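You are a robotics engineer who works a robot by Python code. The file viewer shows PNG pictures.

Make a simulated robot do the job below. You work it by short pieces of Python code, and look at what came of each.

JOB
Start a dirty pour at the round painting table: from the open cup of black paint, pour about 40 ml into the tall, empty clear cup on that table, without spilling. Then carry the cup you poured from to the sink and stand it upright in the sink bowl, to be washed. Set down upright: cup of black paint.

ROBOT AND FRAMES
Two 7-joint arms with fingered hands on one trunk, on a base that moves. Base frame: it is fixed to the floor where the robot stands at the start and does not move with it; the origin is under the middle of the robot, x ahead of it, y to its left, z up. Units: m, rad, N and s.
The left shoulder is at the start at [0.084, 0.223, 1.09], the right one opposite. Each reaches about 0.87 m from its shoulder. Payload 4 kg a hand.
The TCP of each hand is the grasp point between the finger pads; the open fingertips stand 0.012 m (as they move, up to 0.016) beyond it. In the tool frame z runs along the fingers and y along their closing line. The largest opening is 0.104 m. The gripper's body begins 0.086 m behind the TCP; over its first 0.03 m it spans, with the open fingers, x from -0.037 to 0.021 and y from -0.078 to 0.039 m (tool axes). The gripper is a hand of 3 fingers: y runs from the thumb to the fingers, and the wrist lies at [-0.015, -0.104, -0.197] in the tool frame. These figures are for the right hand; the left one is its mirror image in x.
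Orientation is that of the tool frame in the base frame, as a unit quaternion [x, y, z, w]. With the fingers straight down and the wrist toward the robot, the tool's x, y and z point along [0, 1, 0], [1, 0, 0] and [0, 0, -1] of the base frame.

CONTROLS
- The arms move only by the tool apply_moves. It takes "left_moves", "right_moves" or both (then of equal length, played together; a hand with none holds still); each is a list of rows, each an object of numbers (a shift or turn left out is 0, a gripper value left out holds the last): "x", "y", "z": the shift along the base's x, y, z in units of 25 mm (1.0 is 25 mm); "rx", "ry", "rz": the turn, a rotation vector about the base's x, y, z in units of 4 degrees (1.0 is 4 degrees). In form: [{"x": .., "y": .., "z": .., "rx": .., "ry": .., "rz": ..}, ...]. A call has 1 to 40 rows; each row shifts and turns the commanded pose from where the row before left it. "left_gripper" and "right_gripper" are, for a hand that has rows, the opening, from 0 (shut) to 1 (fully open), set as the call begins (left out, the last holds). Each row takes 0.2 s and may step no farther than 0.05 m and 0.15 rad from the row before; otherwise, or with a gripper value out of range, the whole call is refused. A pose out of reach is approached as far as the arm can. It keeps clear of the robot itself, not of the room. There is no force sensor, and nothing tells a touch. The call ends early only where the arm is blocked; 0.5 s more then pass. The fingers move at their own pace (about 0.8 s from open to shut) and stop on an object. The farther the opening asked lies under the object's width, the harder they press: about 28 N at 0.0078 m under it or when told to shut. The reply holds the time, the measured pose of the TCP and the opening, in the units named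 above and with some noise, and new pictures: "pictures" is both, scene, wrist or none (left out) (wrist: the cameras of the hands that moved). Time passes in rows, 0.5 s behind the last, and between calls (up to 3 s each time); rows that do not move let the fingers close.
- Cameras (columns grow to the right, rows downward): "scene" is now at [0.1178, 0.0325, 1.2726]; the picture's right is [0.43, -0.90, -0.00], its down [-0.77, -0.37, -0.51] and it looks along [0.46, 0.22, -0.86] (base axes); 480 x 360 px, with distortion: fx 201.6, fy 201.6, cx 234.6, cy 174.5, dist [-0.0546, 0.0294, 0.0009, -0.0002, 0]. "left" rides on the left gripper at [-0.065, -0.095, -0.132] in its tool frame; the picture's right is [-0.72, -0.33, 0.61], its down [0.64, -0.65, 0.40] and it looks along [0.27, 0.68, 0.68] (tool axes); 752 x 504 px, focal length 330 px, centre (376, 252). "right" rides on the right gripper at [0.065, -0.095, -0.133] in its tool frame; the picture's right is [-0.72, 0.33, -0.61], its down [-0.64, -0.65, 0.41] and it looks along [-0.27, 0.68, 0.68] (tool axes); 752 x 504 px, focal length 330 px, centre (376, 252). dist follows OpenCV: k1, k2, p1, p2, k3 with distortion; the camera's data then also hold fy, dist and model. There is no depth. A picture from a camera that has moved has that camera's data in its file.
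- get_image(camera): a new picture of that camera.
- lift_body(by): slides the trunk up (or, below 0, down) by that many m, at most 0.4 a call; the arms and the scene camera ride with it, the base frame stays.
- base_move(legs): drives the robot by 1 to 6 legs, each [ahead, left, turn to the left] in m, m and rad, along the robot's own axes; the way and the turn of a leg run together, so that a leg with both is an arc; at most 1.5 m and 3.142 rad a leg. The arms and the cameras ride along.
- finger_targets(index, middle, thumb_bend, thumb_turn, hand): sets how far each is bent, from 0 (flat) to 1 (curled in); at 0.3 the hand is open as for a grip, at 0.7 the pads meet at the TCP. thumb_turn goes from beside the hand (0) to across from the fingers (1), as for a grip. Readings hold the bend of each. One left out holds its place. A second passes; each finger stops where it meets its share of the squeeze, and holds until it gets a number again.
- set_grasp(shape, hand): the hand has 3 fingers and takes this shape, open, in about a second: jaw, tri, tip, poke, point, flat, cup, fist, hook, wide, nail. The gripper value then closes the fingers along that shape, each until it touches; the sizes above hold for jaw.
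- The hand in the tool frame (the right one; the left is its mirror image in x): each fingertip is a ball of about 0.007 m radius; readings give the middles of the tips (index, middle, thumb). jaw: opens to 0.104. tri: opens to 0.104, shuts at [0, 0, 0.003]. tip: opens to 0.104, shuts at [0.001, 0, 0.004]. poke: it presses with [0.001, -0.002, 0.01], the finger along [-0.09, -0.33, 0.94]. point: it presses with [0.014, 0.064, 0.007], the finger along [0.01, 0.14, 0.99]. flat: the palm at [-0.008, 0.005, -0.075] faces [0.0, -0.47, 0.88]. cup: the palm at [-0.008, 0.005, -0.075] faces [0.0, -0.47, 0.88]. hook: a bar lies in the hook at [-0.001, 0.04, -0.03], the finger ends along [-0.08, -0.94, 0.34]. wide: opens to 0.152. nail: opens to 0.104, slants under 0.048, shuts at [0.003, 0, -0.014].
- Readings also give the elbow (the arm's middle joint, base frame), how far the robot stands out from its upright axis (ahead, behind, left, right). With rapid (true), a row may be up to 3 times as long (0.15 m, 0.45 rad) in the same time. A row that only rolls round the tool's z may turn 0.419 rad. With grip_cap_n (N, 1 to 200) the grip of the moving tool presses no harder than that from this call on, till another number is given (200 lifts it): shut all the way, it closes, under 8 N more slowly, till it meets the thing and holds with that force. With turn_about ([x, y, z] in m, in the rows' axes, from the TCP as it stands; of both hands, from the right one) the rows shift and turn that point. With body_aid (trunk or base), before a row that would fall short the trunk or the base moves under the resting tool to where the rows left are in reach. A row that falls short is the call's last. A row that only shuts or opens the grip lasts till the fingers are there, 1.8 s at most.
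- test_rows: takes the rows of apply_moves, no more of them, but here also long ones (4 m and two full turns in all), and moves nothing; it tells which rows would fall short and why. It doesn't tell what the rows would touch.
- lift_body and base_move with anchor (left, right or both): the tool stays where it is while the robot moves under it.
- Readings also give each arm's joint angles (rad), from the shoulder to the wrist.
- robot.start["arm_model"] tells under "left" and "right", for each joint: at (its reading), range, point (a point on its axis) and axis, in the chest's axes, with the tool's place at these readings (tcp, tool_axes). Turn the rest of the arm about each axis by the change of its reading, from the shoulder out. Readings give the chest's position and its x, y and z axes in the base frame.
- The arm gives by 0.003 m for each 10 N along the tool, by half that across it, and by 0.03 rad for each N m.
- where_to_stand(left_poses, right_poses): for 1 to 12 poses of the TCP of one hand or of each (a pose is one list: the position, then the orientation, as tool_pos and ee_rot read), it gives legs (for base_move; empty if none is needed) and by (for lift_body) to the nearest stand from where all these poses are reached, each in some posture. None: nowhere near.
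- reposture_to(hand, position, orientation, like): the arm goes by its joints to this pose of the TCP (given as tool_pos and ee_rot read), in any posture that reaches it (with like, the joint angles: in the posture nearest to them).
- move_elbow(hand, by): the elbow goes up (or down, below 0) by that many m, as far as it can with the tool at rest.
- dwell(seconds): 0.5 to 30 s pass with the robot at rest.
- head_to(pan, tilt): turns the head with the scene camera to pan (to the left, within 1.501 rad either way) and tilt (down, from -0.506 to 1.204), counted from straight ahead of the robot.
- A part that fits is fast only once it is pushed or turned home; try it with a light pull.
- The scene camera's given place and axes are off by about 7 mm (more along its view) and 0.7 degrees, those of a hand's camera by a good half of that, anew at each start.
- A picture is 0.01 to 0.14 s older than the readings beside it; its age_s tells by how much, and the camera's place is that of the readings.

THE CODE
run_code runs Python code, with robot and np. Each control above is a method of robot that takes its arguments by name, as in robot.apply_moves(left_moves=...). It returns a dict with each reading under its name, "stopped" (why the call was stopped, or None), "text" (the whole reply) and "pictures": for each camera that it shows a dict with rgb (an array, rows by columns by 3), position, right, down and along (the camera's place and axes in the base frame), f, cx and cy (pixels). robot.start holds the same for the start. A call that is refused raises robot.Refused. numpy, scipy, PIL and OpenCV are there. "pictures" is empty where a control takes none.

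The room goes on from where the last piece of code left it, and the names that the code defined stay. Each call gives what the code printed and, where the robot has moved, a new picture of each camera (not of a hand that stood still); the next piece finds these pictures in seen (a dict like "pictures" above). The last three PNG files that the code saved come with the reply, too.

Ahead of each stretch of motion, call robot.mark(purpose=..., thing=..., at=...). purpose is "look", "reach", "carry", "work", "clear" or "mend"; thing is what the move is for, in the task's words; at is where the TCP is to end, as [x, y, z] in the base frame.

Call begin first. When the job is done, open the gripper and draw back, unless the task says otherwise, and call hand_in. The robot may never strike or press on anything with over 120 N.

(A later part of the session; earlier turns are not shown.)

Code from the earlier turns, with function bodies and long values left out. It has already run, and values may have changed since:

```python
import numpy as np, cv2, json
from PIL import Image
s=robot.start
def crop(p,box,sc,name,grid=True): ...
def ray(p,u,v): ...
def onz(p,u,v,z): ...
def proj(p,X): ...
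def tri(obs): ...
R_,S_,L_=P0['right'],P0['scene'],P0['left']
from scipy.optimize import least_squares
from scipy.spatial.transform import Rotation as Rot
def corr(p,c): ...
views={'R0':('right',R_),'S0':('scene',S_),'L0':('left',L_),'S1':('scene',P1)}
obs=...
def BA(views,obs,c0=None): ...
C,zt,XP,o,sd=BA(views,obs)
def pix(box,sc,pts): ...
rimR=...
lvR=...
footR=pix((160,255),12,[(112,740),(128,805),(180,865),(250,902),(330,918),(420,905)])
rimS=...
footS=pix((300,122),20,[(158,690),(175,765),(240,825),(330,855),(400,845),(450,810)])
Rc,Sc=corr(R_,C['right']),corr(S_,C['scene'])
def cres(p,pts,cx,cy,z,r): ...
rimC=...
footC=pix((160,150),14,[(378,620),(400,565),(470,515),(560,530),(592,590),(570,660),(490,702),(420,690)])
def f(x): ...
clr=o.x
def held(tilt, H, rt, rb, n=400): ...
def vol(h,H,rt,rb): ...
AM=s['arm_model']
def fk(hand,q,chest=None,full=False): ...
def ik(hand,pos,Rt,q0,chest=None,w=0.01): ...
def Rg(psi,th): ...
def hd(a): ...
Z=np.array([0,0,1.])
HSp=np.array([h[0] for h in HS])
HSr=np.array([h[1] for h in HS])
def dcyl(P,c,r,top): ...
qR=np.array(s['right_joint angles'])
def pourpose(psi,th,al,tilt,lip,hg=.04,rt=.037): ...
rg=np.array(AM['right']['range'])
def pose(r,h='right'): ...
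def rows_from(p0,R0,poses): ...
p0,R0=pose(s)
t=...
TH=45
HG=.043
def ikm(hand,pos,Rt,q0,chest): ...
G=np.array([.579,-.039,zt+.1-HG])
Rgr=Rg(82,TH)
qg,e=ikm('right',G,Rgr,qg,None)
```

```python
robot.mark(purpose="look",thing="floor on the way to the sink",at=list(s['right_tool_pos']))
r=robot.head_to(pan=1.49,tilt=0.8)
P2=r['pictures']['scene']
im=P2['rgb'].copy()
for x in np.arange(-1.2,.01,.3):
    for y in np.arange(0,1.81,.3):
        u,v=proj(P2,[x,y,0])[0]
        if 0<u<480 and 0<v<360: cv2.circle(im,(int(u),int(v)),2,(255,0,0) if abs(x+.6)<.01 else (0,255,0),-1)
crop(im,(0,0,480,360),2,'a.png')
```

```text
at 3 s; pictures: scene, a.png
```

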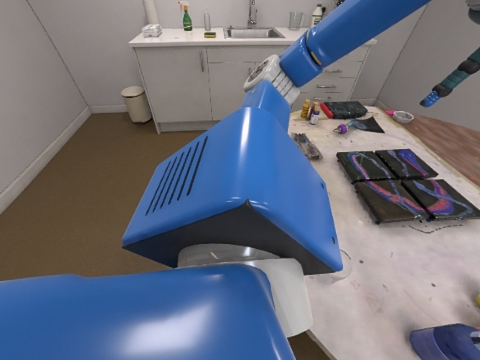

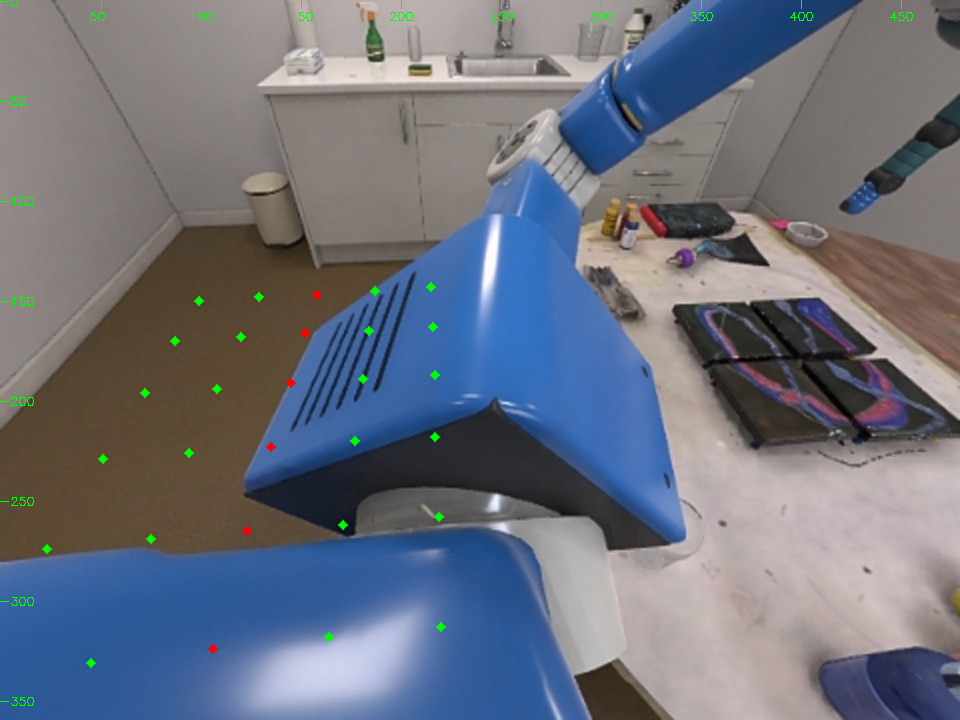

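```python
from scipy.interpolate import PchipInterpolator
from scipy.spatial.transform import RotationSpline, Slerp
def path(p0,R0,W,n,ease=True):
    Ps=np.array([p0]+[w[0] for w in W]);Rs=Rot.from_matrix([R0]+[w[1] for w in W])
    d=np.maximum(np.linalg.norm(np.diff(Ps,axis=0),axis=1),(Rs[1:]*Rs[:-1].inv()).magnitude()/3)+1e-6
    u=np.r_[0,np.cumsum(d)]/d.sum();t=np.arange(1,n+1)/n
    if ease: t=0.35*t+0.65*(0.5-0.5*np.cos(np.pi*t))
    t=np.clip(t,0,1);u[-1]=1
    pp=PchipInterpolator(u,Ps)(t);rr=Slerp(u,Rs)(t).as_matrix()
    return list(zip(pp,rr))
def show(r,h='right'):
    print('stopped',r['stopped'],'t',r['t'],'pos',r[h+'_tool_pos'],'rot',r[h+'_ee_rot'],'gap',r[h+'_finger_gap'],'q',r[h+'_joint angles'],'elbow',r[h+'_elbow'],'base',r['robot x, y, heading'],'chest',r['chest position'])
PRE=G-Rgr[:,2]*.10
robot.mark(purpose="reach",thing="cup of black paint",at=list(map(float,PRE)))
r=robot.head_to(pan=0.05,tilt=0.85);S2=r['pictures']['scene']
p0,R0=pose(r)
rows=rows_from(p0,R0,path(p0,R0,[(PRE,Rgr)],11))
print(robot.test_rows(right_moves=rows+rows_from(PRE,Rgr,[(G,Rgr)]))['text'])
r=robot.apply_moves(right_moves=rows,right_gripper=1.0,pictures='both');show(r);print(PRE)
R2,S3=r['pictures']['right'],r['pictures']['scene'];rpre=r
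```

```text
every row is in reach
right fingertips at the last pose, as now bent (base frame): [[0.635, -0.042, 0.813], [0.635, -0.054, 0.8], [0.519, -0.031, 0.809]]
stopped None t 8.0 pos [0.5661, -0.1106, 0.8824] rot [0.696, 0.607, 0.291, -0.251] gap 0.1038 q [0.658, 1.173, -0.75, 2.115, -2.295, 0.728, -1.566] elbow [0.2346, -0.4932, 1.0028] base [0.0039, 0.0002, -0.004] chest [0.0016, 0.0005, 1.0849]
[ 0.5692 -0.109   0.8796]
at 8 s; pictures: scene, right
```

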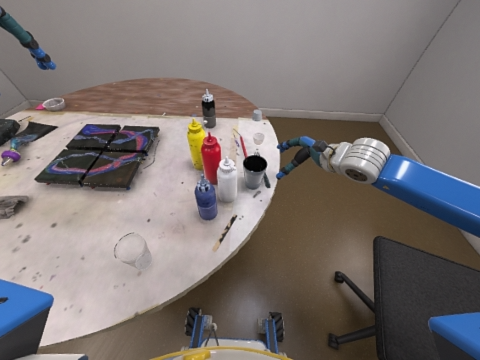

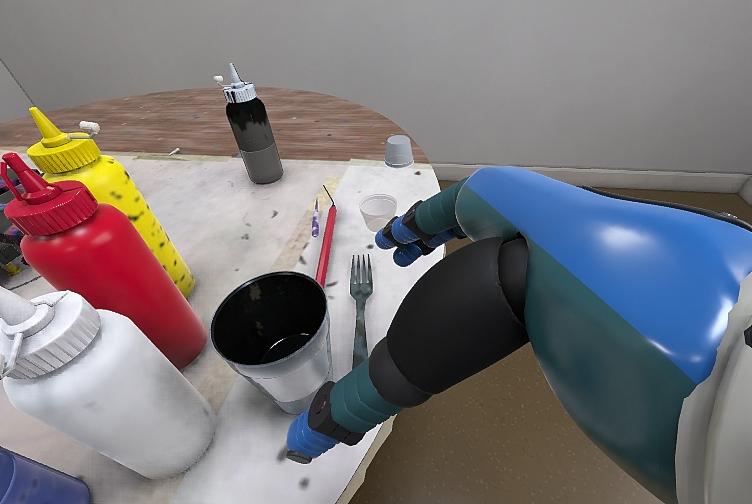

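```python
r=robot.get_image(camera='right');R2=r['pictures']['right'];print(R2['position'],rpre['pictures']['right']['position'],R2['along'],rpre['pictures']['right']['along'])
def gam(p,g=.6): return np.clip((p['rgb']/255.)**g*255,0,255).astype(np.uint8)
crop(gam(R2,.7),(200,260,350,425),7,'a.png')
crop(R2,(0,50,440,300),3,'b.png')
im=R2['rgb'].copy();Rc2=corr(R2,C['right'])
for k,v in XP.items(): print(k,proj(Rc2,v)[0].round(1),proj(corr(S3,C['scene']),v)[0].round(1))
crop(S3,(100,80,300,280),6,'c.png')
```

```text
[ 0.4657 -0.1465  1.0208] [ 0.4657 -0.1465  1.0208] [ 0.718   0.1943 -0.6684] [ 0.718   0.1943 -0.6684]
spot1 [416.  173.4] [263.9 123.3]
spot2 [368.1 247. ] [256.4 149.1]
ntip [321.8 185.5] [232.6 128.4]
nbase [331.7 206.5] [240.1 136.2]
redtip [  7.1 155.8] [208.4 132.4]
yeltip [ 30.7 109.1] [192.7 118.1]
blktip [227.7  62.7] [206.1  88.8]
whitetip [-11.4 286.9] [225.9 156.7]
spot3 [302.  483.7] [260.2 200.3]
spot4 [ 66.6 354. ] [181.7 182.6]
spot5 [-198.8  531.5] [148. 220.]
spot6 [-183.1  412.2] [119.3 201. ]
blue [241.5 154.9] [193.7 115.3]
cvc [117.3 176. ] [157.9 126.8]
at 8 s; pictures: a.png, b.png, c.png
```

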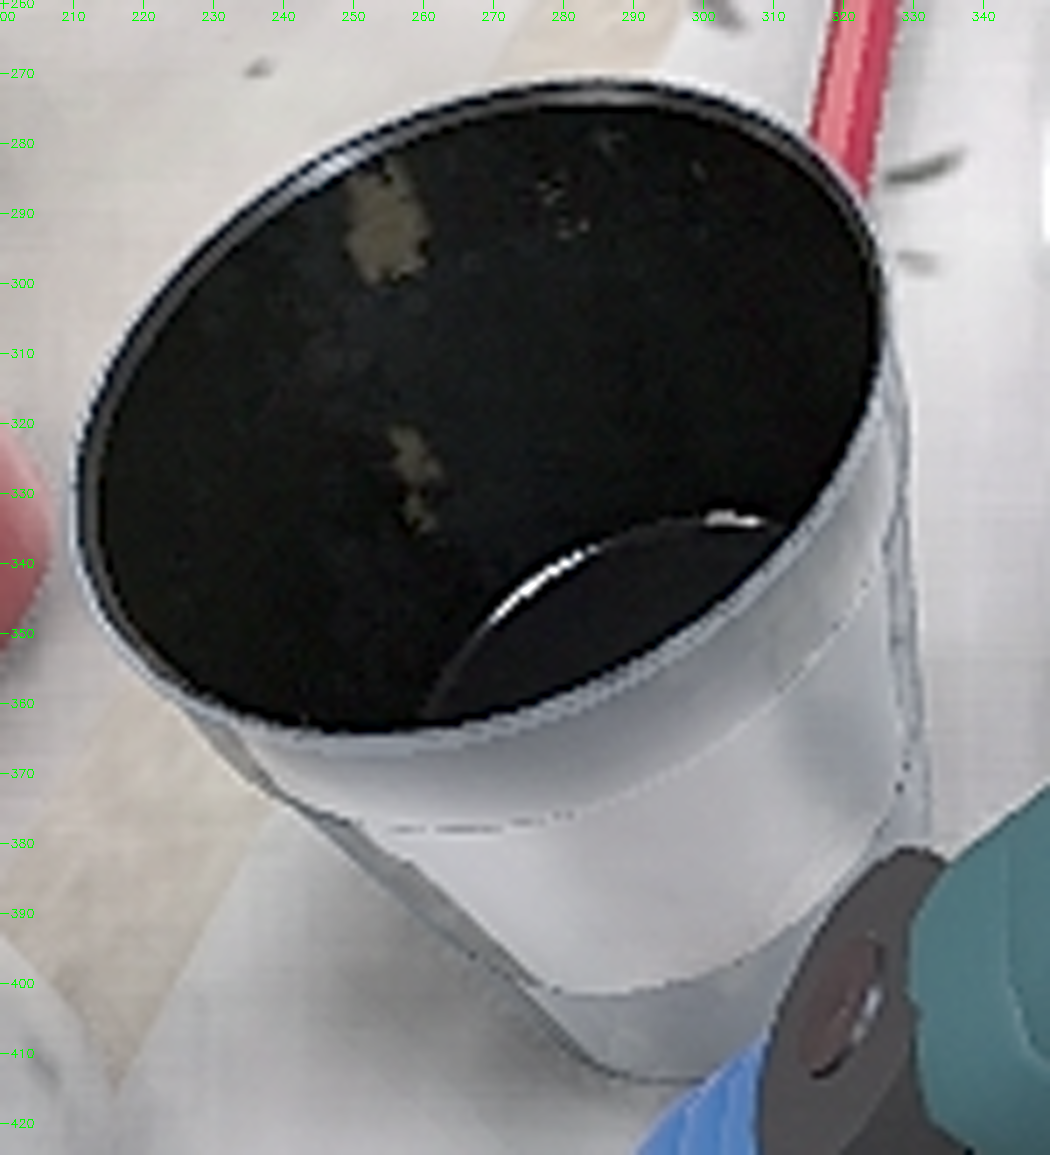

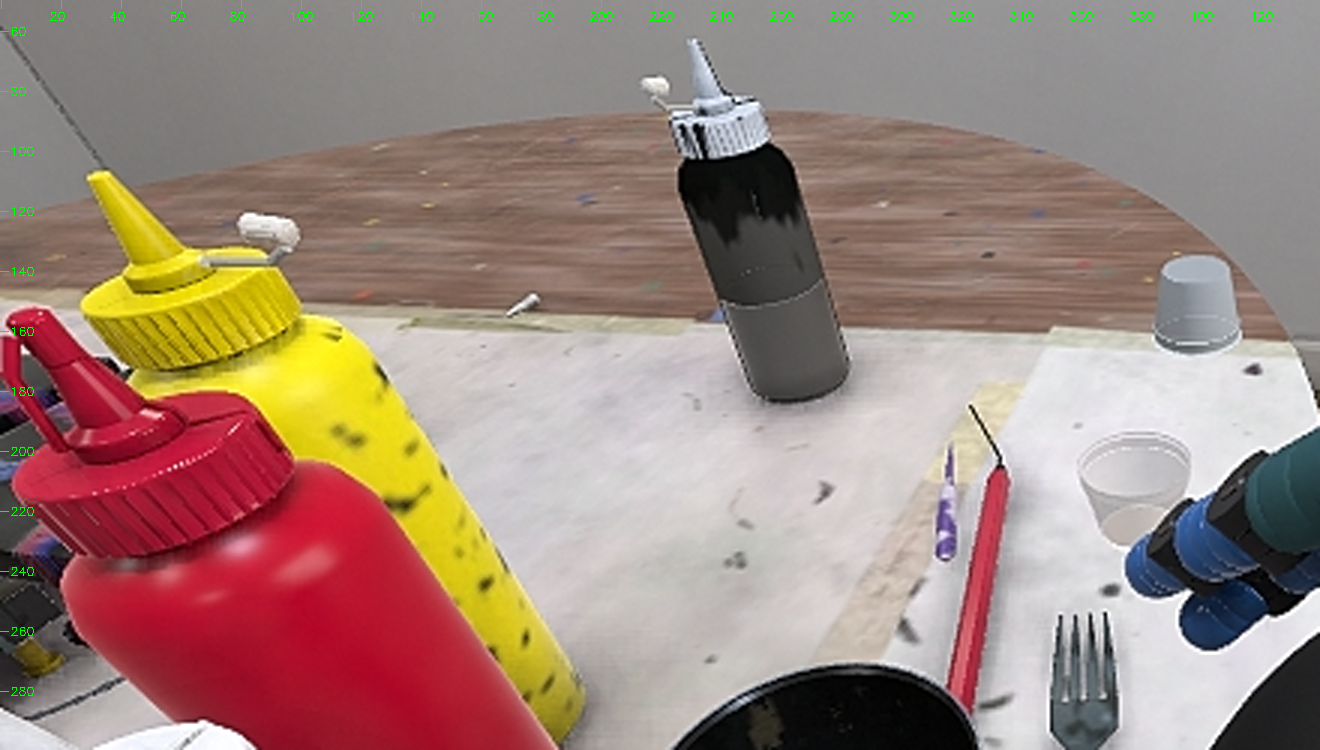

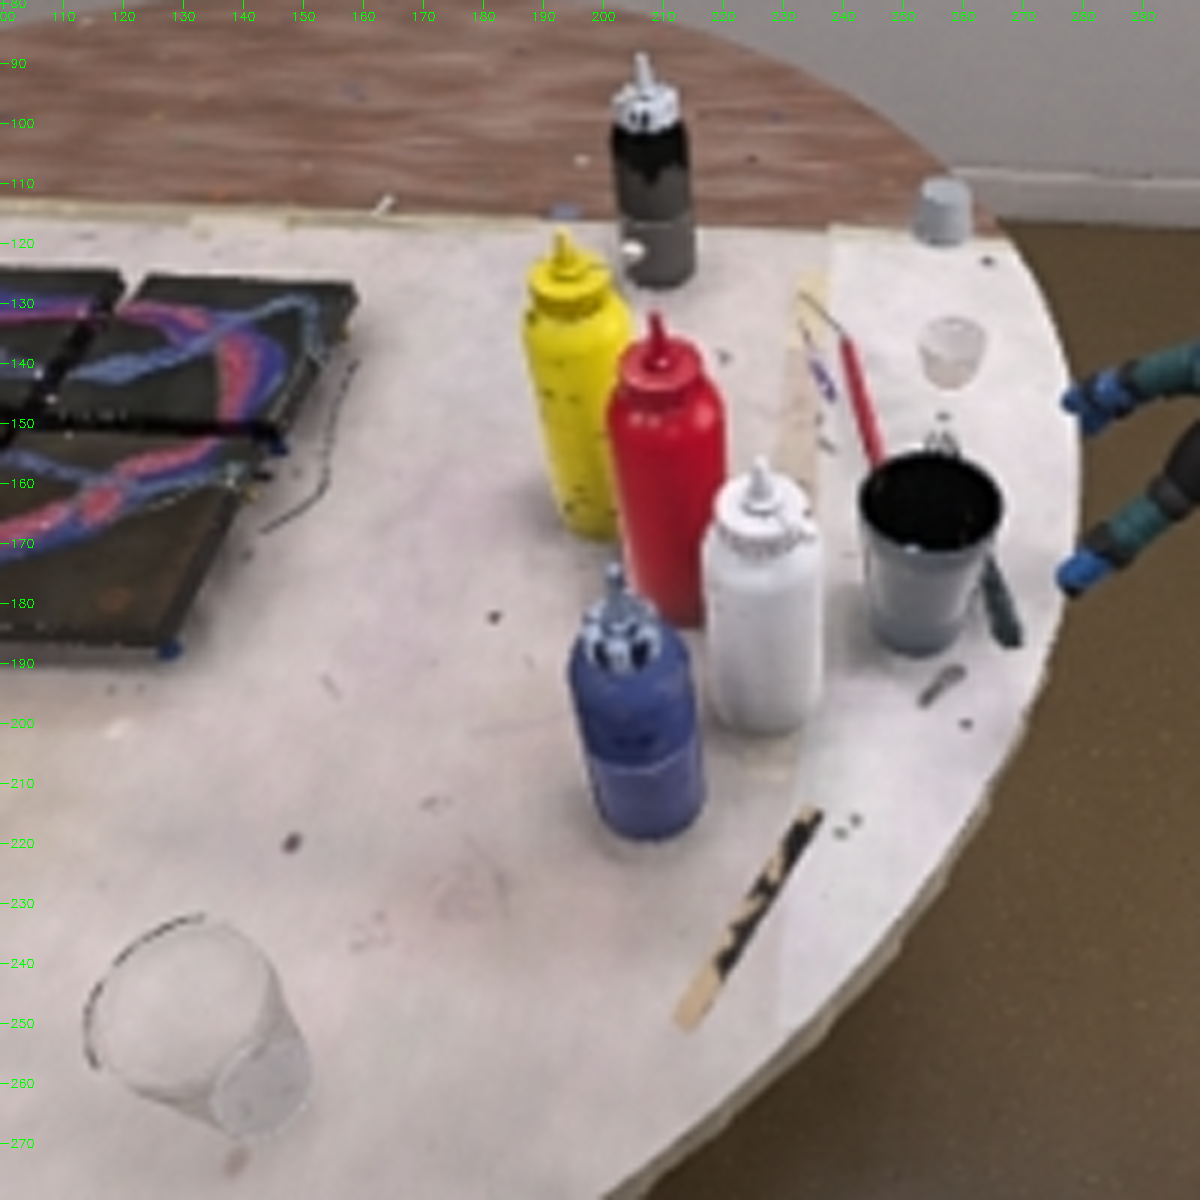

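```python
views.update({'R2':('right',R2),'S3':('scene',S3)})
def add(view,box,sc,d):
    for k,xy in d.items(): obs[k][1][view]=pix(box,sc,[xy])[0]
add('R2',(0,50),3,{'spot1':(1253,369),'spot2':(1110,590),'ntip':(970,405),'nbase':(1002,464),'redtip':(26,315),'yeltip':(98,174),'blktip':(693,40)})
add('S3',(100,80),6,{'spot1':(988,261),'spot2':(943,416),'ntip':(800,293),'redtip':(656,314),'yeltip':(561,231),'blktip':(640,55),'whitetip':(760,459),'spot3':(966,723),'spot4':(494,617),'spot5':(292,843),'spot6':(118,729),'blue':(565,211),'cvc':(354,284)})
obs['spot3'][1]['R2']=(304.3,483.3)
obs['spot4'][1]['R0']=(10.5,200.7)
obs['s7']=(1,{'R0':(72,388.5),'S0':(290.8,187.2),'S3':pix((100,80),6,[(841,833)])[0]})
obs['s8']=(1,{'R0':(84.7,385.3),'S0':(294.2,186.1),'S3':pix((100,80),6,[(855,821)])[0]})
obs['s9']=(1,{'R0':(171.5,203.7),'R2':(236.3,269.3)})
C,zt,XP,o,sd=BA(views,obs);print(C,zt,sd[18],np.abs(o.fun).max(),np.sqrt((o.fun**2).mean()))
Rc,Sc,Rc2,Sc3=corr(R_,C['right']),corr(S_,C['scene']),corr(R2,C['right']),corr(S3,C['scene'])
B=(200,260)
rim2=pix(B,7,[(600,78),(700,88),(790,130),(855,200),(885,290),(480,92),(350,140),(230,222),(140,320),(88,420),(75,500),(88,580),(130,650),(340,752),(450,744),(560,712),(680,648),(790,550),(860,450)])
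rimin2=pix(B,7,[(600,104),(700,112),(780,150),(480,120),(350,170),(230,255),(150,350),(103,450),(98,520),(120,600),(170,672),(250,715),(350,731),(460,720),(570,685),(680,620),(780,535),(850,430)])
lv2=pix(B,7,[(430,705),(455,660),(495,617),(540,580),(585,552),(650,527),(720,517),(760,522)])
lvo2=pix(B,7,[(545,988),(600,995),(680,985),(750,958),(805,922),(870,845),(895,790)])
foot2=pix(B,7,[(610,1072),(650,1081),(690,1081)])
step2=pix(B,7,[(400,829),(480,829),(570,817),(680,765),(780,692),(830,640),(868,588)])
def f(x):
    cx,cy,H,rt,rb,zl,rl,ri,zs,rs,zo,ro=x
    return np.r_[cres(Rc,rimR,cx,cy,zt+H,rt),cres(Rc2,rim2,cx,cy,zt+H,rt),cres(Rc2,rimin2,cx,cy,zt+H,ri),np.array(cres(Sc,rimS,cx,cy,zt+H,rt))*.3,cres(Rc,footR,cx,cy,zt,rb),cres(Rc2,foot2,cx,cy,zt,rb),np.array(cres(Sc,footS,cx,cy,zt,rb))*.3,cres(Rc,lvR,cx,cy,zt+zl,rl),cres(Rc2,lv2,cx,cy,zt+zl,rl),cres(Rc2,step2,cx,cy,zt+zs,rs),cres(Rc2,lvo2,cx,cy,zt+zo,ro)]
o=least_squares(f,[.57,-.04,.1,.04,.03,.04,.03,.035,.07,.034,.03,.028]);print('cx,cy,H,rt,rb,zl,rl,ri,zs,rs,zo,ro',o.x,o.fun.std());cup=o.x
def circ(c,z,r,n=90):
    a=np.linspace(0,2*np.pi,n);return np.c_[c[0]+r*np.cos(a),c[1]+r*np.sin(a),np.full(n,z)]
def over(p,curves,box,sc,name,g=.7):
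    im=crop(gam(p,g),box,sc,name)
    for cv,col in curves:
        for u,v in proj(p,cv): cv2.circle(im,(int((u-box[0]+.5)*sc),int((v-box[1]+.5)*sc)),1,col,-1)
    Image.fromarray(im).save(name)
cv=[(circ(cup,zt+cup[2],cup[3]),(255,0,0)),(circ(cup,zt,cup[4]),(0,255,0)),(circ(cup,zt+cup[5],cup[6]),(255,255,0)),(circ(cup,zt+cup[8],cup[9]),(0,255,255))]
over(Rc2,cv,(200,260,350,425),7,'a.png');over(Rc,cv,(160,255,250,340),10,'b.png')
crop(S3,(105,222,165,280),16,'c.png')
print(XP['whitetip'])
```

```text
{'scene': array([ 0.0047, -0.0032,  0.0036,  0.0066,  0.0054, -0.002 ]), 'right': array([ 0.0003,  0.0025,  0.0028, -0.0056,  0.0015, -0.0029]), 'left': array([-0.0002, -0.0001, -0.0021,  0.001 ,  0.0031,  0.0008])} 0.749810260963009 0.001274375804796053 1.7145946482010004 0.4262627953031902
cx,cy,H,rt,rb,zl,rl,ri,zs,rs,zo,ro [ 0.5787 -0.0415  0.1001  0.0372  0.0244  0.034   0.028   0.0349  0.0825  0.0355  0.0319  0.0275] 0.0004628019920430432
[0.5248 0.0399 0.9246]
at 8 s; pictures: a.png, b.png, c.png
```

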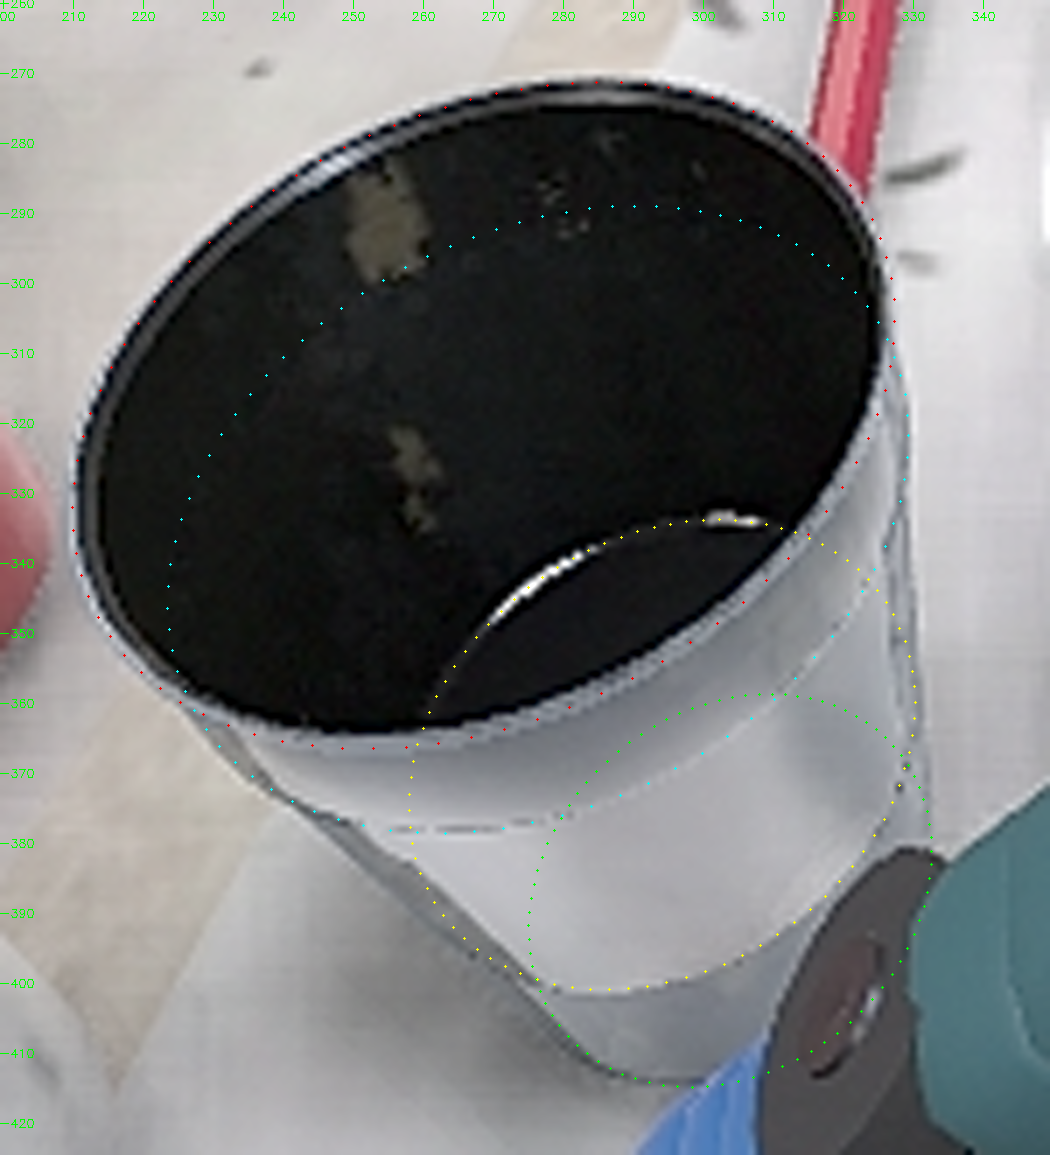

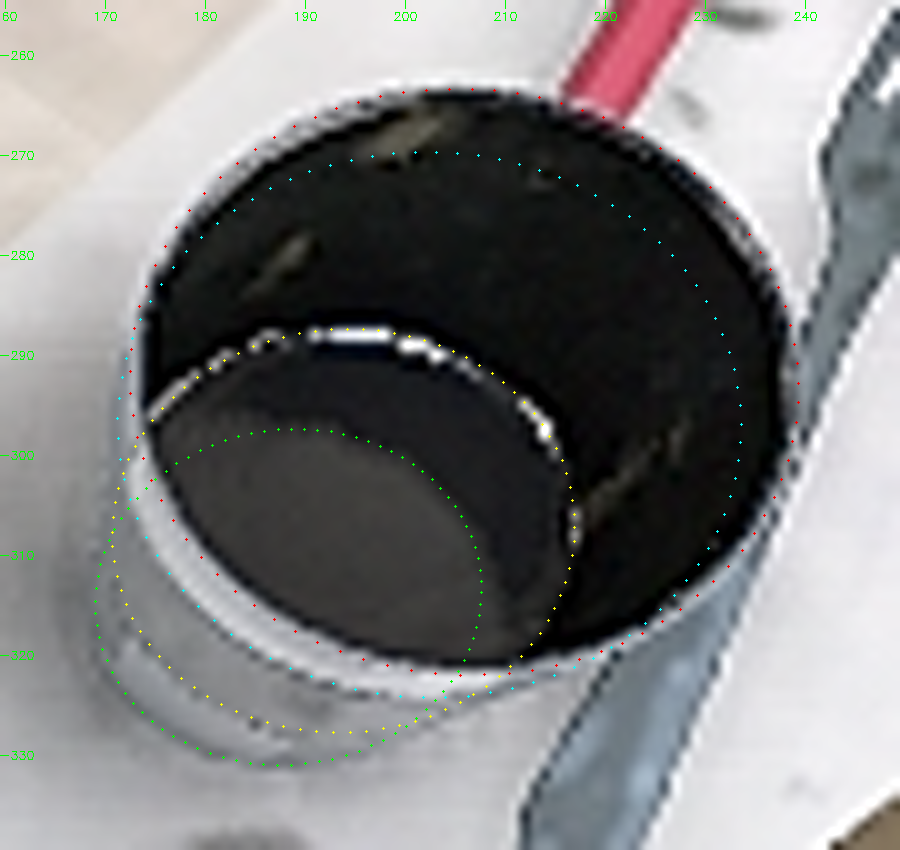

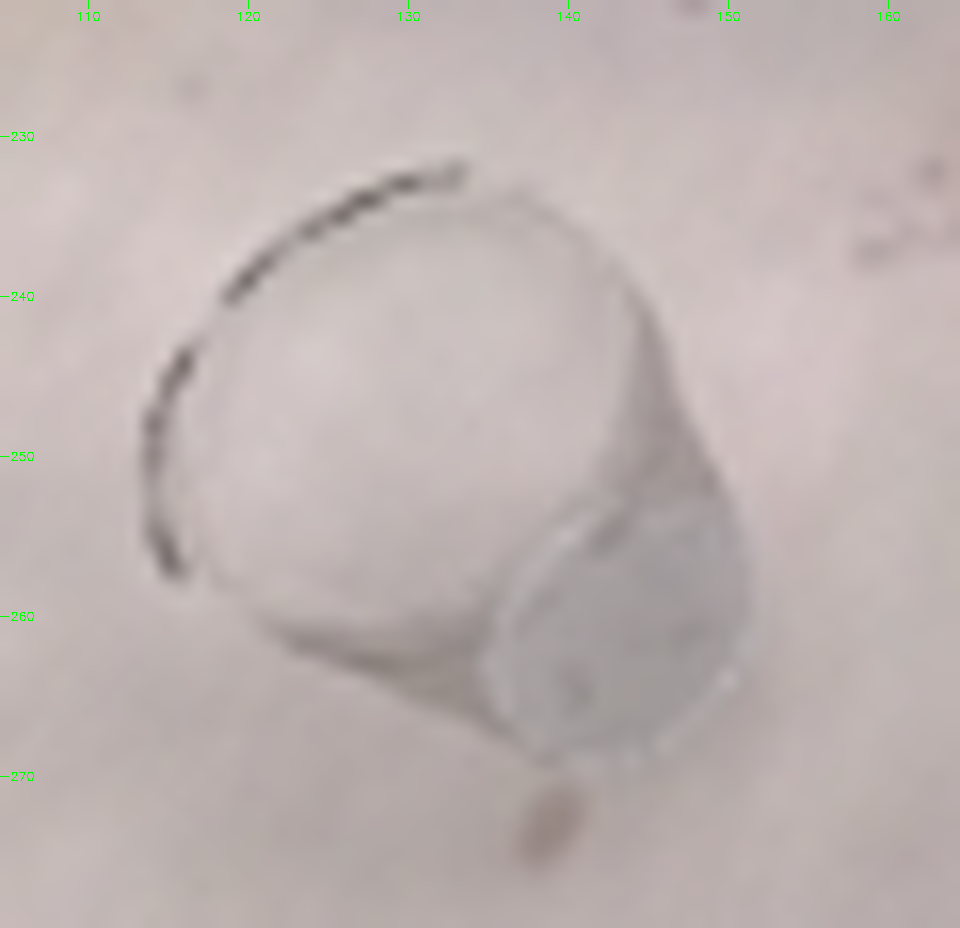

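```python
G=np.array([cup[0],cup[1],zt+.057])-hd(82)*.002
robot.mark(purpose="reach",thing="cup of black paint",at=list(map(float,G)))
p0,R0=pose(rpre)
rows=rows_from(p0,R0,path(p0,R0,[(G,Rgr)],7))
r=robot.apply_moves(right_moves=rows,pictures='both');show(r);print(G)
rin=r;R3=r['pictures']['right'];Rc3=corr(R3,C['right'])
over(Rc3,cv,(200,150,560,504),3,'a.png')
```

```text
stopped None t 9.8 pos [0.5783, -0.0417, 0.8066] rot [0.699, 0.605, 0.289, -0.25] gap 0.1038 q [0.628, 0.876, -0.848, 1.974, -2.592, 0.775, -1.501] elbow [0.2587, -0.4361, 0.9311] base [0.0039, 0.0002, -0.004] chest [0.0018, 0.0009, 1.0849]
[ 0.5784 -0.0435  0.8068]
at 10 s; pictures: scene, right, a.png
```

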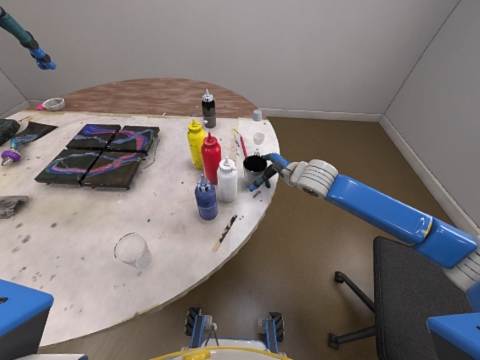

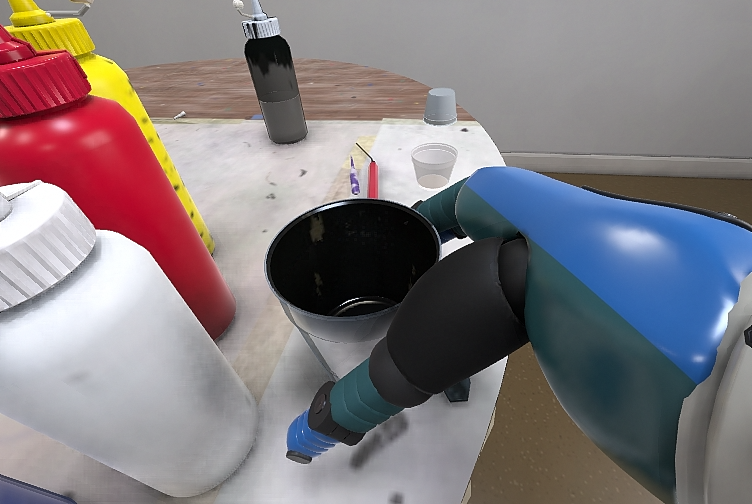

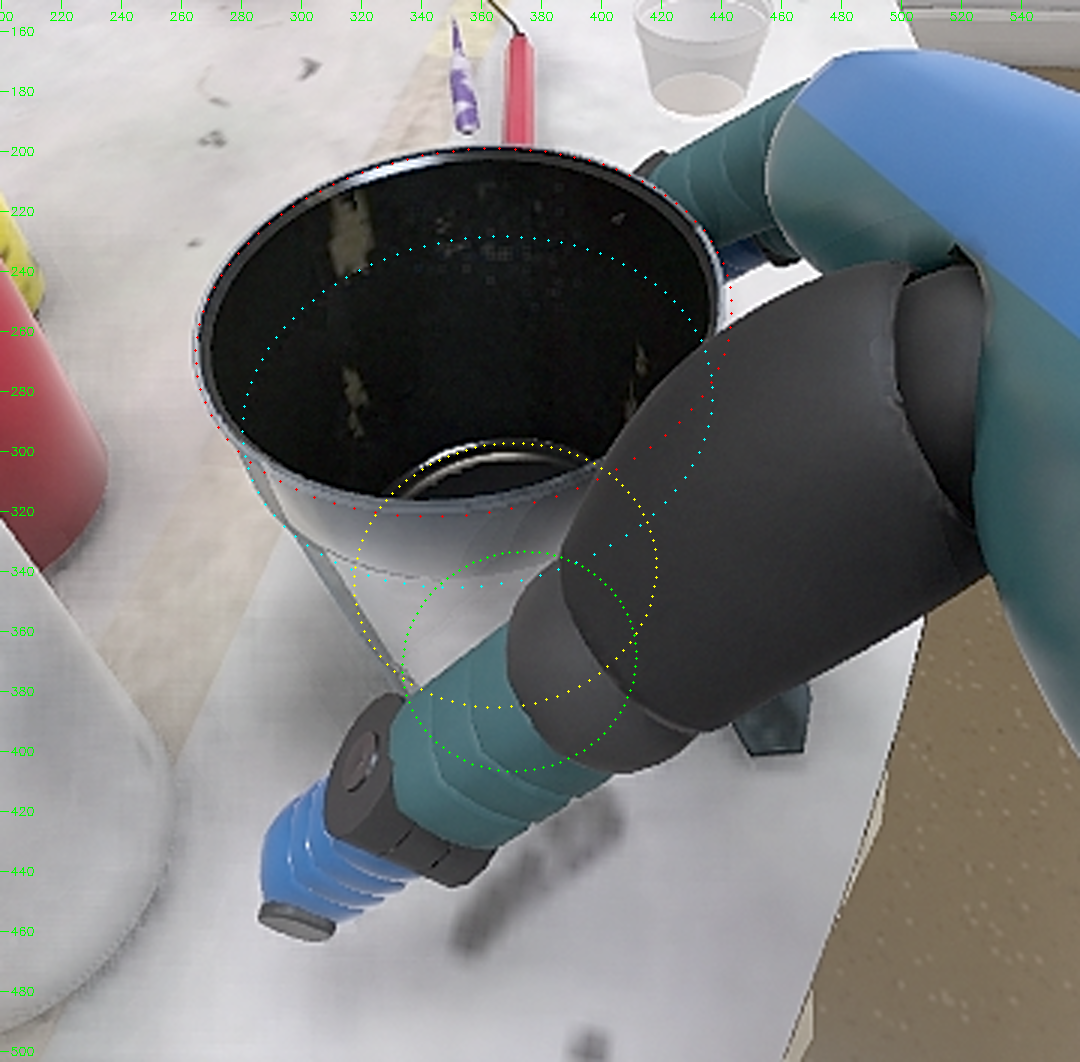

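```python
r=robot.apply_moves(right_moves=[{}],right_gripper=0.0,grip_cap_n=8,pictures='both');show(r);print(r['right_fingertips'],r['right_bend'])
rgr=r;R4=r['pictures']['right'];Rc4=corr(R4,C['right'])
over(Rc4,cv,(200,150,560,504),3,'a.png')
```

```text
stopped None t 12.0 pos [0.5783, -0.0415, 0.8062] rot [0.699, 0.605, 0.289, -0.25] gap 0.0587 q [0.627, 0.874, -0.848, 1.974, -2.592, 0.775, -1.501] elbow [0.2587, -0.4361, 0.9311] base [0.0039, 0.0002, -0.004] chest [0.0018, 0.0009, 1.0849]
[[0.0068, 0.037, 0.0039], [-0.0112, 0.0361, 0.0036], [-0.0002, -0.0369, 0.0032]] [0.47, 0.48, 0.47, 1.0]
at 12 s; pictures: scene, right, a.png
```

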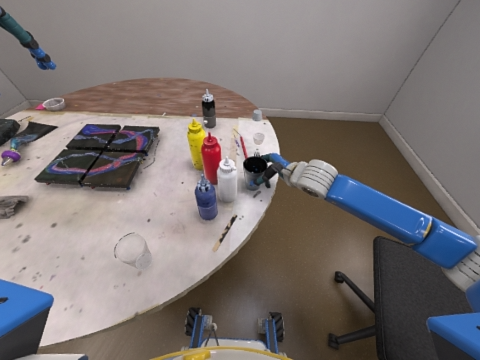

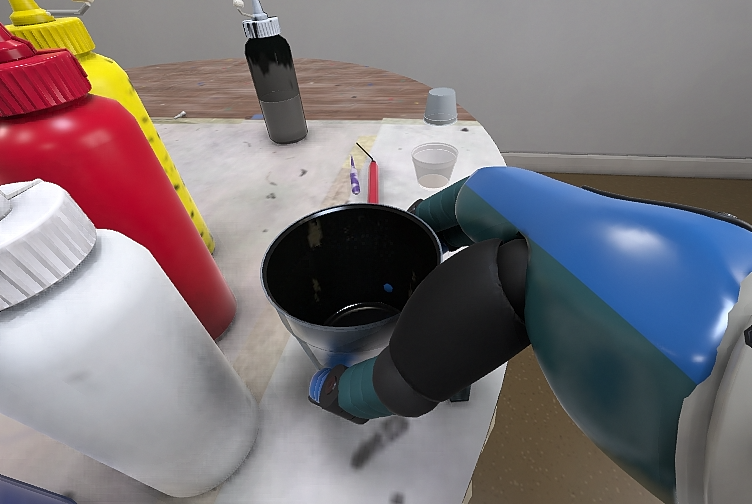

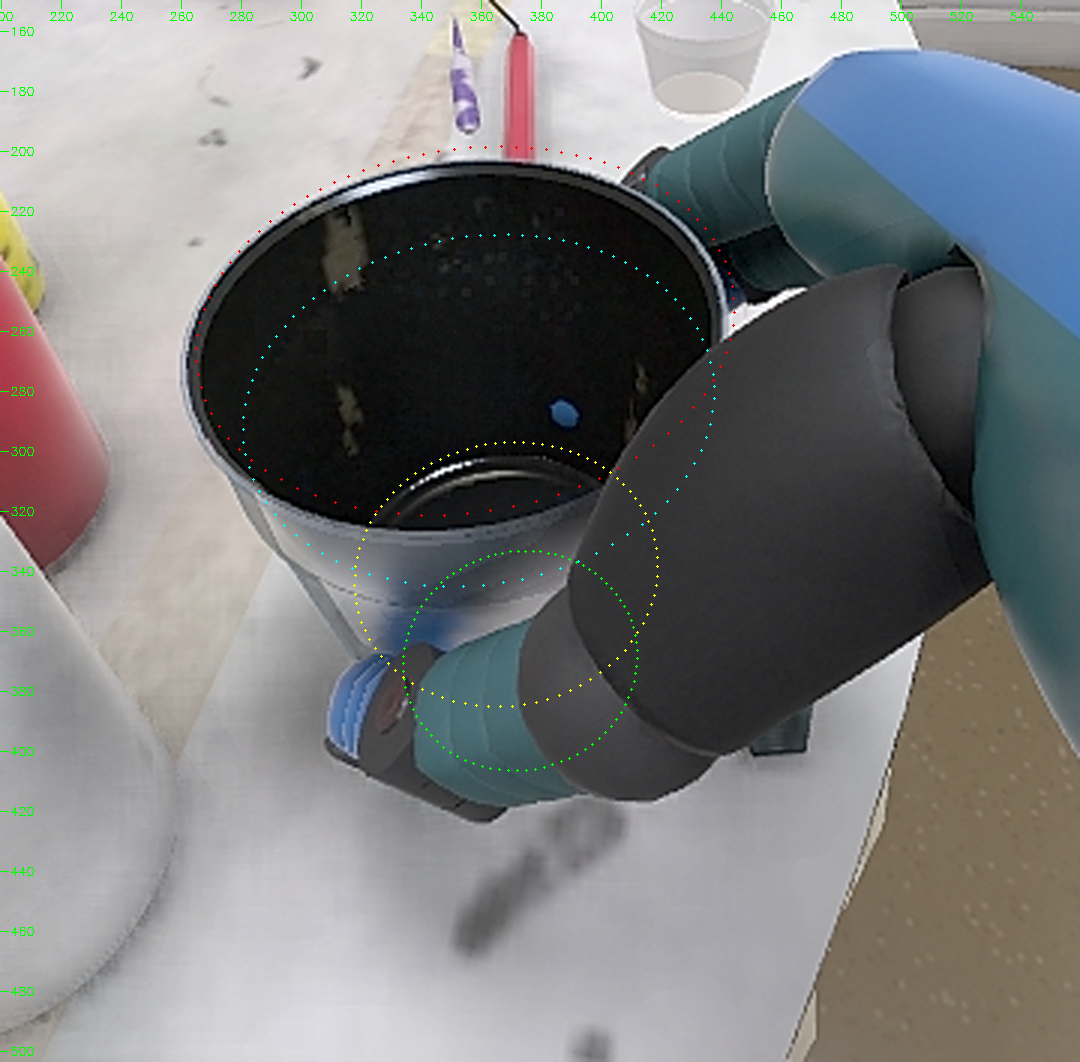

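```python
p0,R0=pose(rgr)
robot.mark(purpose="carry",thing="cup of black paint",at=list(map(float,p0+Z*.07)))
rows=rows_from(p0,R0,path(p0,R0,[(p0+Z*.07,R0)],6))
r=robot.apply_moves(right_moves=rows,pictures='both');show(r);print(r['right_fingertips'],r['right_bend'])
rl=r;R5=r['pictures']['right'];Rc5=corr(R5,C['right'])
crop(gam(R5,.7),(250,190,460,390),5,'a.png')
```

```text
stopped None t 13.6 pos [0.5801, -0.043, 0.8751] rot [0.699, 0.605, 0.289, -0.25] gap 0.0551 q [0.733, 0.942, -0.792, 2.063, -2.454, 0.888, -1.487] elbow [0.2799, -0.4476, 0.9616] base [0.0039, 0.0002, -0.004] chest [0.0019, 0.0008, 1.0849]
[[0.0056, 0.0359, 0.0041], [-0.0109, 0.0355, 0.004], [0.0002, -0.0362, 0.0033]] [0.48, 0.49, 0.49, 1.0]
at 14 s; pictures: scene, right, a.png
```

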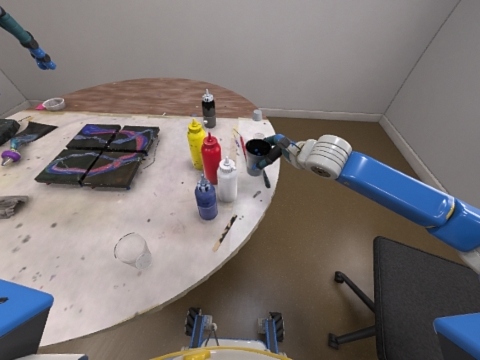

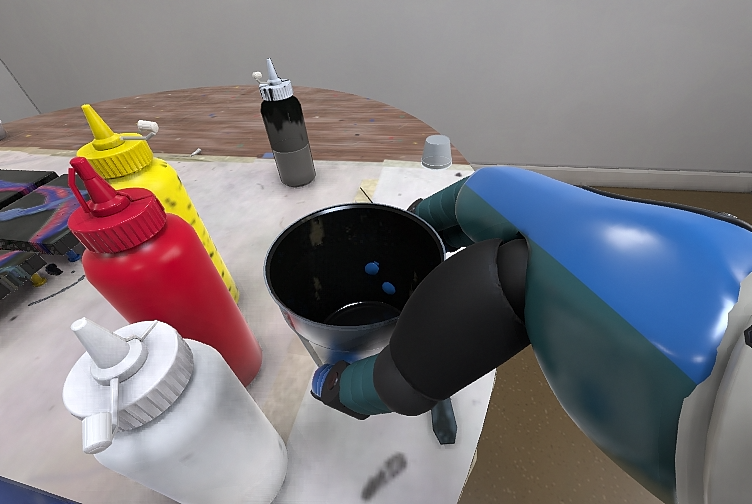

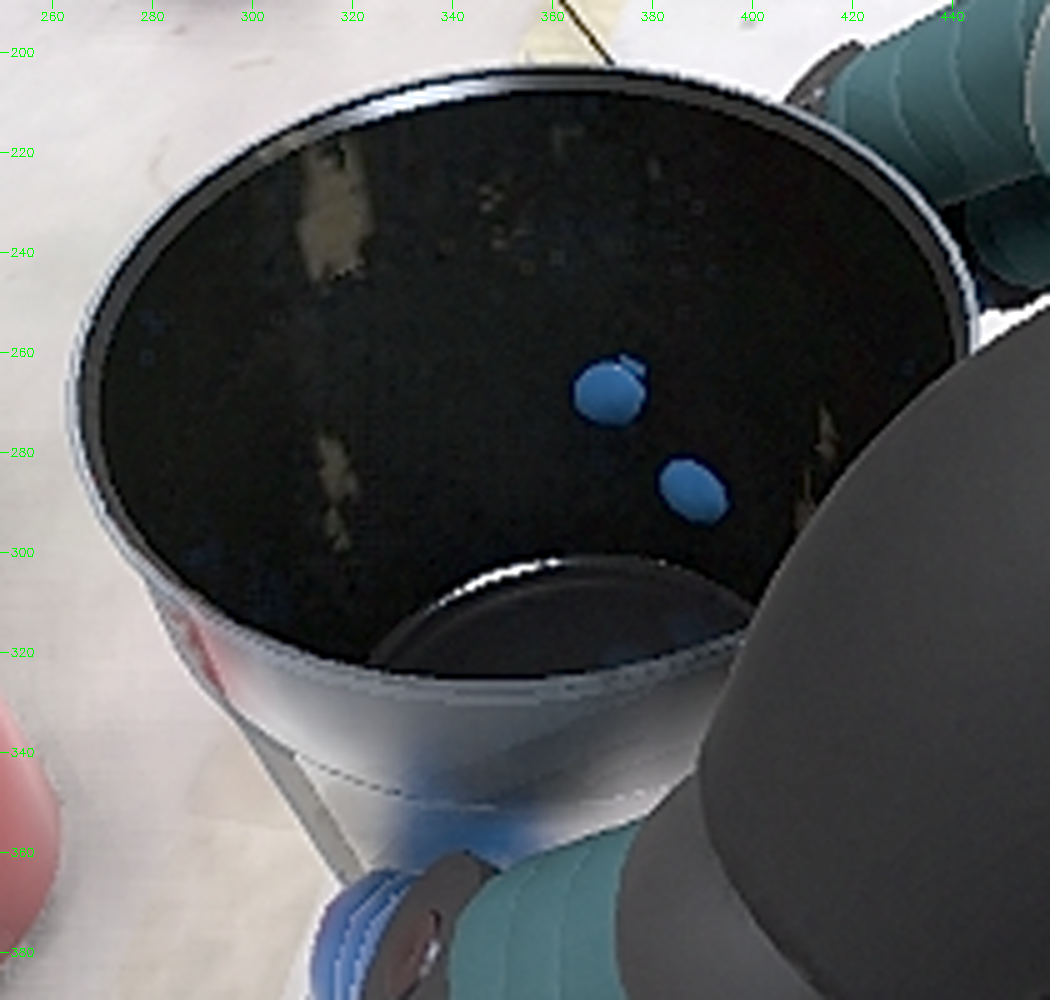

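```python
rim5=pix((250,190),5,[(540,66),(650,72),(780,102),(880,162),(950,245),(978,320),(420,80),(300,122),(190,192),(110,280),(70,370),(72,455),(105,530),(380,693),(500,704),(620,692),(720,662)])
lv5=pix((250,190),5,[(375,655),(420,617),(470,587),(530,567),(600,559),(680,572),(740,597)])
step5=pix((250,190),5,[(300,760),(380,790),(480,806),(580,805),(660,790)])
def cres3(p,pts,c,a,r):
    out=[]
    for u,v in pts:
        o,d=ray(p,u,v);X=o+d*((c-o)@a)/(d@a);out.append(np.linalg.norm(X-c)-r)
    return np.array(out)
def circ3(c,a,r,n=90):
    e1=np.cross(a,[0,1,0.]);e1/=np.linalg.norm(e1);e2=np.cross(a,e1);t=np.linspace(0,2*np.pi,n)[:,None]
    return c+r*(np.cos(t)*e1+np.sin(t)*e2)
def axv(x): a=np.array([x[0],x[1],1.]);return a/np.linalg.norm(a)
p5,Rt5=pose(rl)
def f(x):
    c=x[:3];a=axv(x[3:5])
    return np.r_[cres3(Rc5,rim5,c,a,.0372),.5*cres3(Rc5,step5,c-a*.0176,a,.0355),.3*cres3(Rc5,lv5,c-a*.0665,Z,.028)]
o=least_squares(f,np.r_[p5+Z*.043,0,0]);print(o.x,o.x[:3]-p5,np.degrees(o.x[3:]),o.fun.std())
cT=Rt5.T@(o.x[:3]-p5);aT=Rt5.T@axv(o.x[3:5]);print(cT,aT)
robot.mark(purpose="carry",thing="cup of black paint",at=[0.33,0.2,1.03])
r=robot.lift_body(by=0.15);show(r)
r=robot.base_move(legs=[[-0.25,0.10,0],[0,0.22,0]]);show(r);print(r['stands out'])
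rb=r
```

```text
[ 0.575  -0.0426  0.919  -0.0052 -0.032 ] [-0.0051  0.0004  0.0439] [-0.2977 -1.8323] 0.00020180964920464597
[ 0.0307 -0.0051 -0.0313] [ 0.6828 -0.0004 -0.7306]
stopped None t 16.1 pos [0.5797, -0.0433, 1.0242] rot [0.699, 0.605, 0.289, -0.25] gap 0.0551 q [0.744, 0.949, -0.803, 2.065, -2.45, 0.885, -1.477] elbow [0.2793, -0.4439, 1.1153] base [0.0039, 0.0002, -0.004] chest [0.0023, 0.0014, 1.2316]
stopped None t 19.9 pos [0.3302, 0.2783, 1.0263] rot [0.7, 0.605, 0.287, -0.248] gap 0.0555 q [0.75, 0.949, -0.805, 2.065, -2.443, 0.894, -1.478] elbow [0.034, -0.1267, 1.1163] base [-0.2481, 0.3171, 0.003] chest [-0.2447, 0.3216, 1.2317]
[0.643, 0.326, 0.603, 0.517]
at 20 s; pictures: scene, right, left
```

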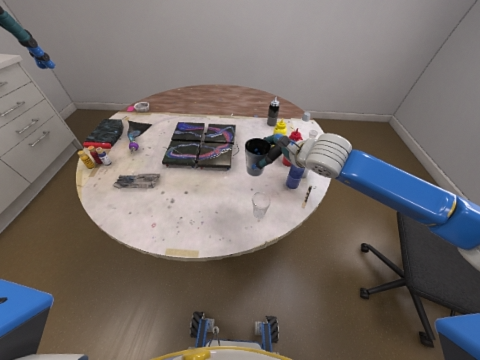

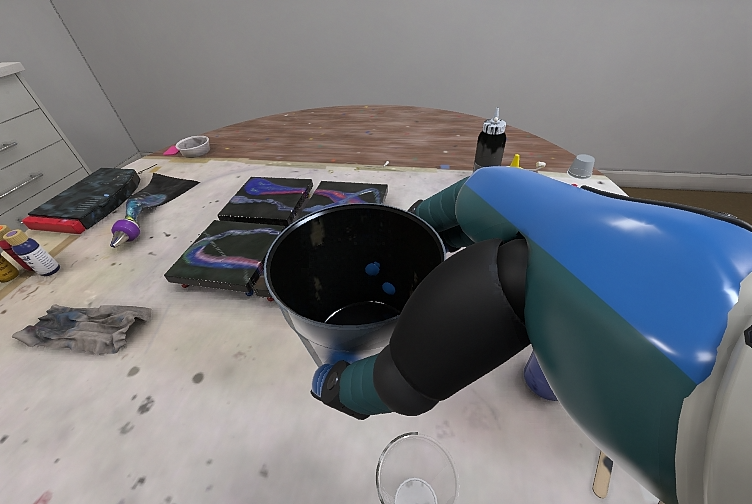

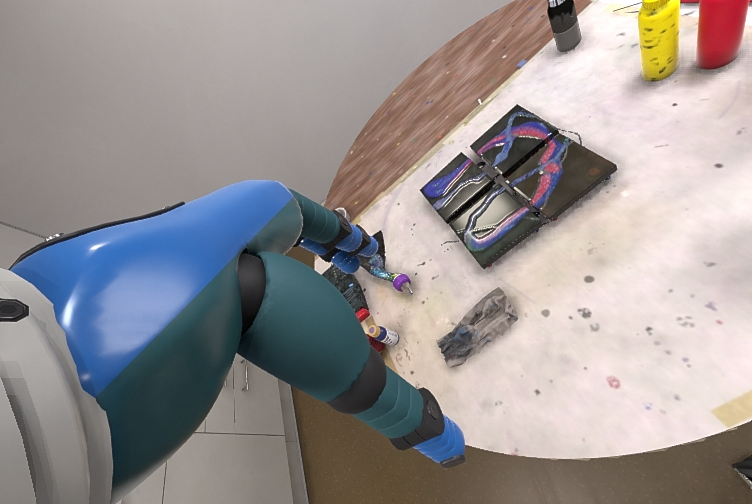

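```python
R6=robot.get_image(camera='right')['pictures']['right'];S6=robot.get_image(camera='scene')['pictures']['scene'];L6=rb['pictures']['left']
Rc6,Sc6,Lc6=corr(R6,C['right']),corr(S6,C['scene']),corr(L6,C['left'])
rimC3=pix((105,222),16,[(455,175),(400,183),(310,228),(232,297),(183,355),(152,430),(155,510),(178,570),(520,195),(600,260)])
footC3=pix((105,222),16,[(485,660),(510,585),(570,520),(735,520),(755,600),(733,680),(635,755),(550,762)])
def f(x):
    cx,cy,H,rt,rb_=x
    return np.r_[cres(Sc,rimC,cx,cy,zt+H,rt),cres(Sc,footC,cx,cy,zt+.002,rb_),cres(Sc3,rimC3,cx,cy,zt+H,rt),cres(Sc3,footC3,cx,cy,zt+.002,rb_)]
o=least_squares(f,[.33,.27,.1,.04,.03]);print(o.x,o.fun.std());clr=o.x
cvc=[(circ(clr,zt+clr[2],clr[3],40),(255,0,0)),(circ(clr,zt,clr[4],40),(0,255,0))]
over(Rc6,cvc+[(np.array([XP[k] for k in XP]),(255,0,255))],(360,390,500,504),8,'a.png',1.3)
over(Sc6,cvc+[(np.array([XP[k] for k in XP]),(255,0,255))],(240,175,290,230),18,'b.png',1.3)
for k in ('spot4','spot5','spot6','blktip','yeltip','cvc'): print(k,proj(Rc6,XP[k])[0].round(1),proj(Sc6,XP[k])[0].round(1),proj(Lc6,XP[k])[0].round(1))
```

```text
Traceback (most recent call last):
  File "code21", line 2, in <module>
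    R6=robot.get_image(camera='right')['pictures']['right'];S6=robot.get_image(camera='scene')['pictures']['scene'];L6=rb['pictures']['left']
                                                                                                                       ~~~~~~~~~~~~~~^^^^^^^^
KeyError: 'left'
at 20 s; pictures: none, as the robot has not moved
```

```python
L6=robot.get_image(camera='left')['pictures']['left']
Rc6,Sc6,Lc6=corr(R6,C['right']),corr(S6,C['scene']),corr(L6,C['left'])
rimC3=pix((105,222),16,[(455,175),(400,183),(310,228),(232,297),(183,355),(152,430),(155,510),(178,570),(520,195),(600,260)])
footC3=pix((105,222),16,[(485,660),(510,585),(570,520),(735,520),(755,600),(733,680),(635,755),(550,762)])
def f(x):
    cx,cy,H,rt,rb_=x
    return np.r_[cres(Sc,rimC,cx,cy,zt+H,rt),cres(Sc,footC,cx,cy,zt+.002,rb_),cres(Sc3,rimC3,cx,cy,zt+H,rt),cres(Sc3,footC3,cx,cy,zt+.002,rb_)]
o=least_squares(f,[.33,.27,.1,.04,.03]);print(o.x,o.fun.std());clr=o.x
cvc=[(circ(clr,zt+clr[2],clr[3],40),(255,0,0)),(circ(clr,zt,clr[4],40),(0,255,0))]
over(Rc6,cvc+[(np.array([XP[k] for k in XP]),(255,0,255))],(360,390,500,504),8,'a.png',1.3)
over(Sc6,cvc+[(np.array([XP[k] for k in XP]),(255,0,255))],(240,175,290,230),18,'b.png',1.3)
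for k in ('spot4','spot5','spot6','blktip','yeltip','cvc'): print(k,proj(Rc6,XP[k])[0].round(1),proj(Sc6,XP[k])[0].round(1),proj(Lc6,XP[k])[0].round(1))
```

```text
[0.3042 0.2421 0.0966 0.0327 0.0217] 0.000775050938446951
spot4 [461.1 301.1] [265.9 164.7] [675.  103.6]
spot5 [404.9 386.6] [251.6 188.9] [718.7 164.8]
spot6 [331.4 334.1] [225.6 176.9] [625.2 192.6]
blktip [498.8 107.9] [275.8  96.3] [554.2 -19.8]
yeltip [518.8 155.4] [282.5 118.1] [657.  -23.9]
cvc [388.2 185. ] [235.6 124.4] [516.8 103.7]
at 20 s; pictures: a.png, b.png
```

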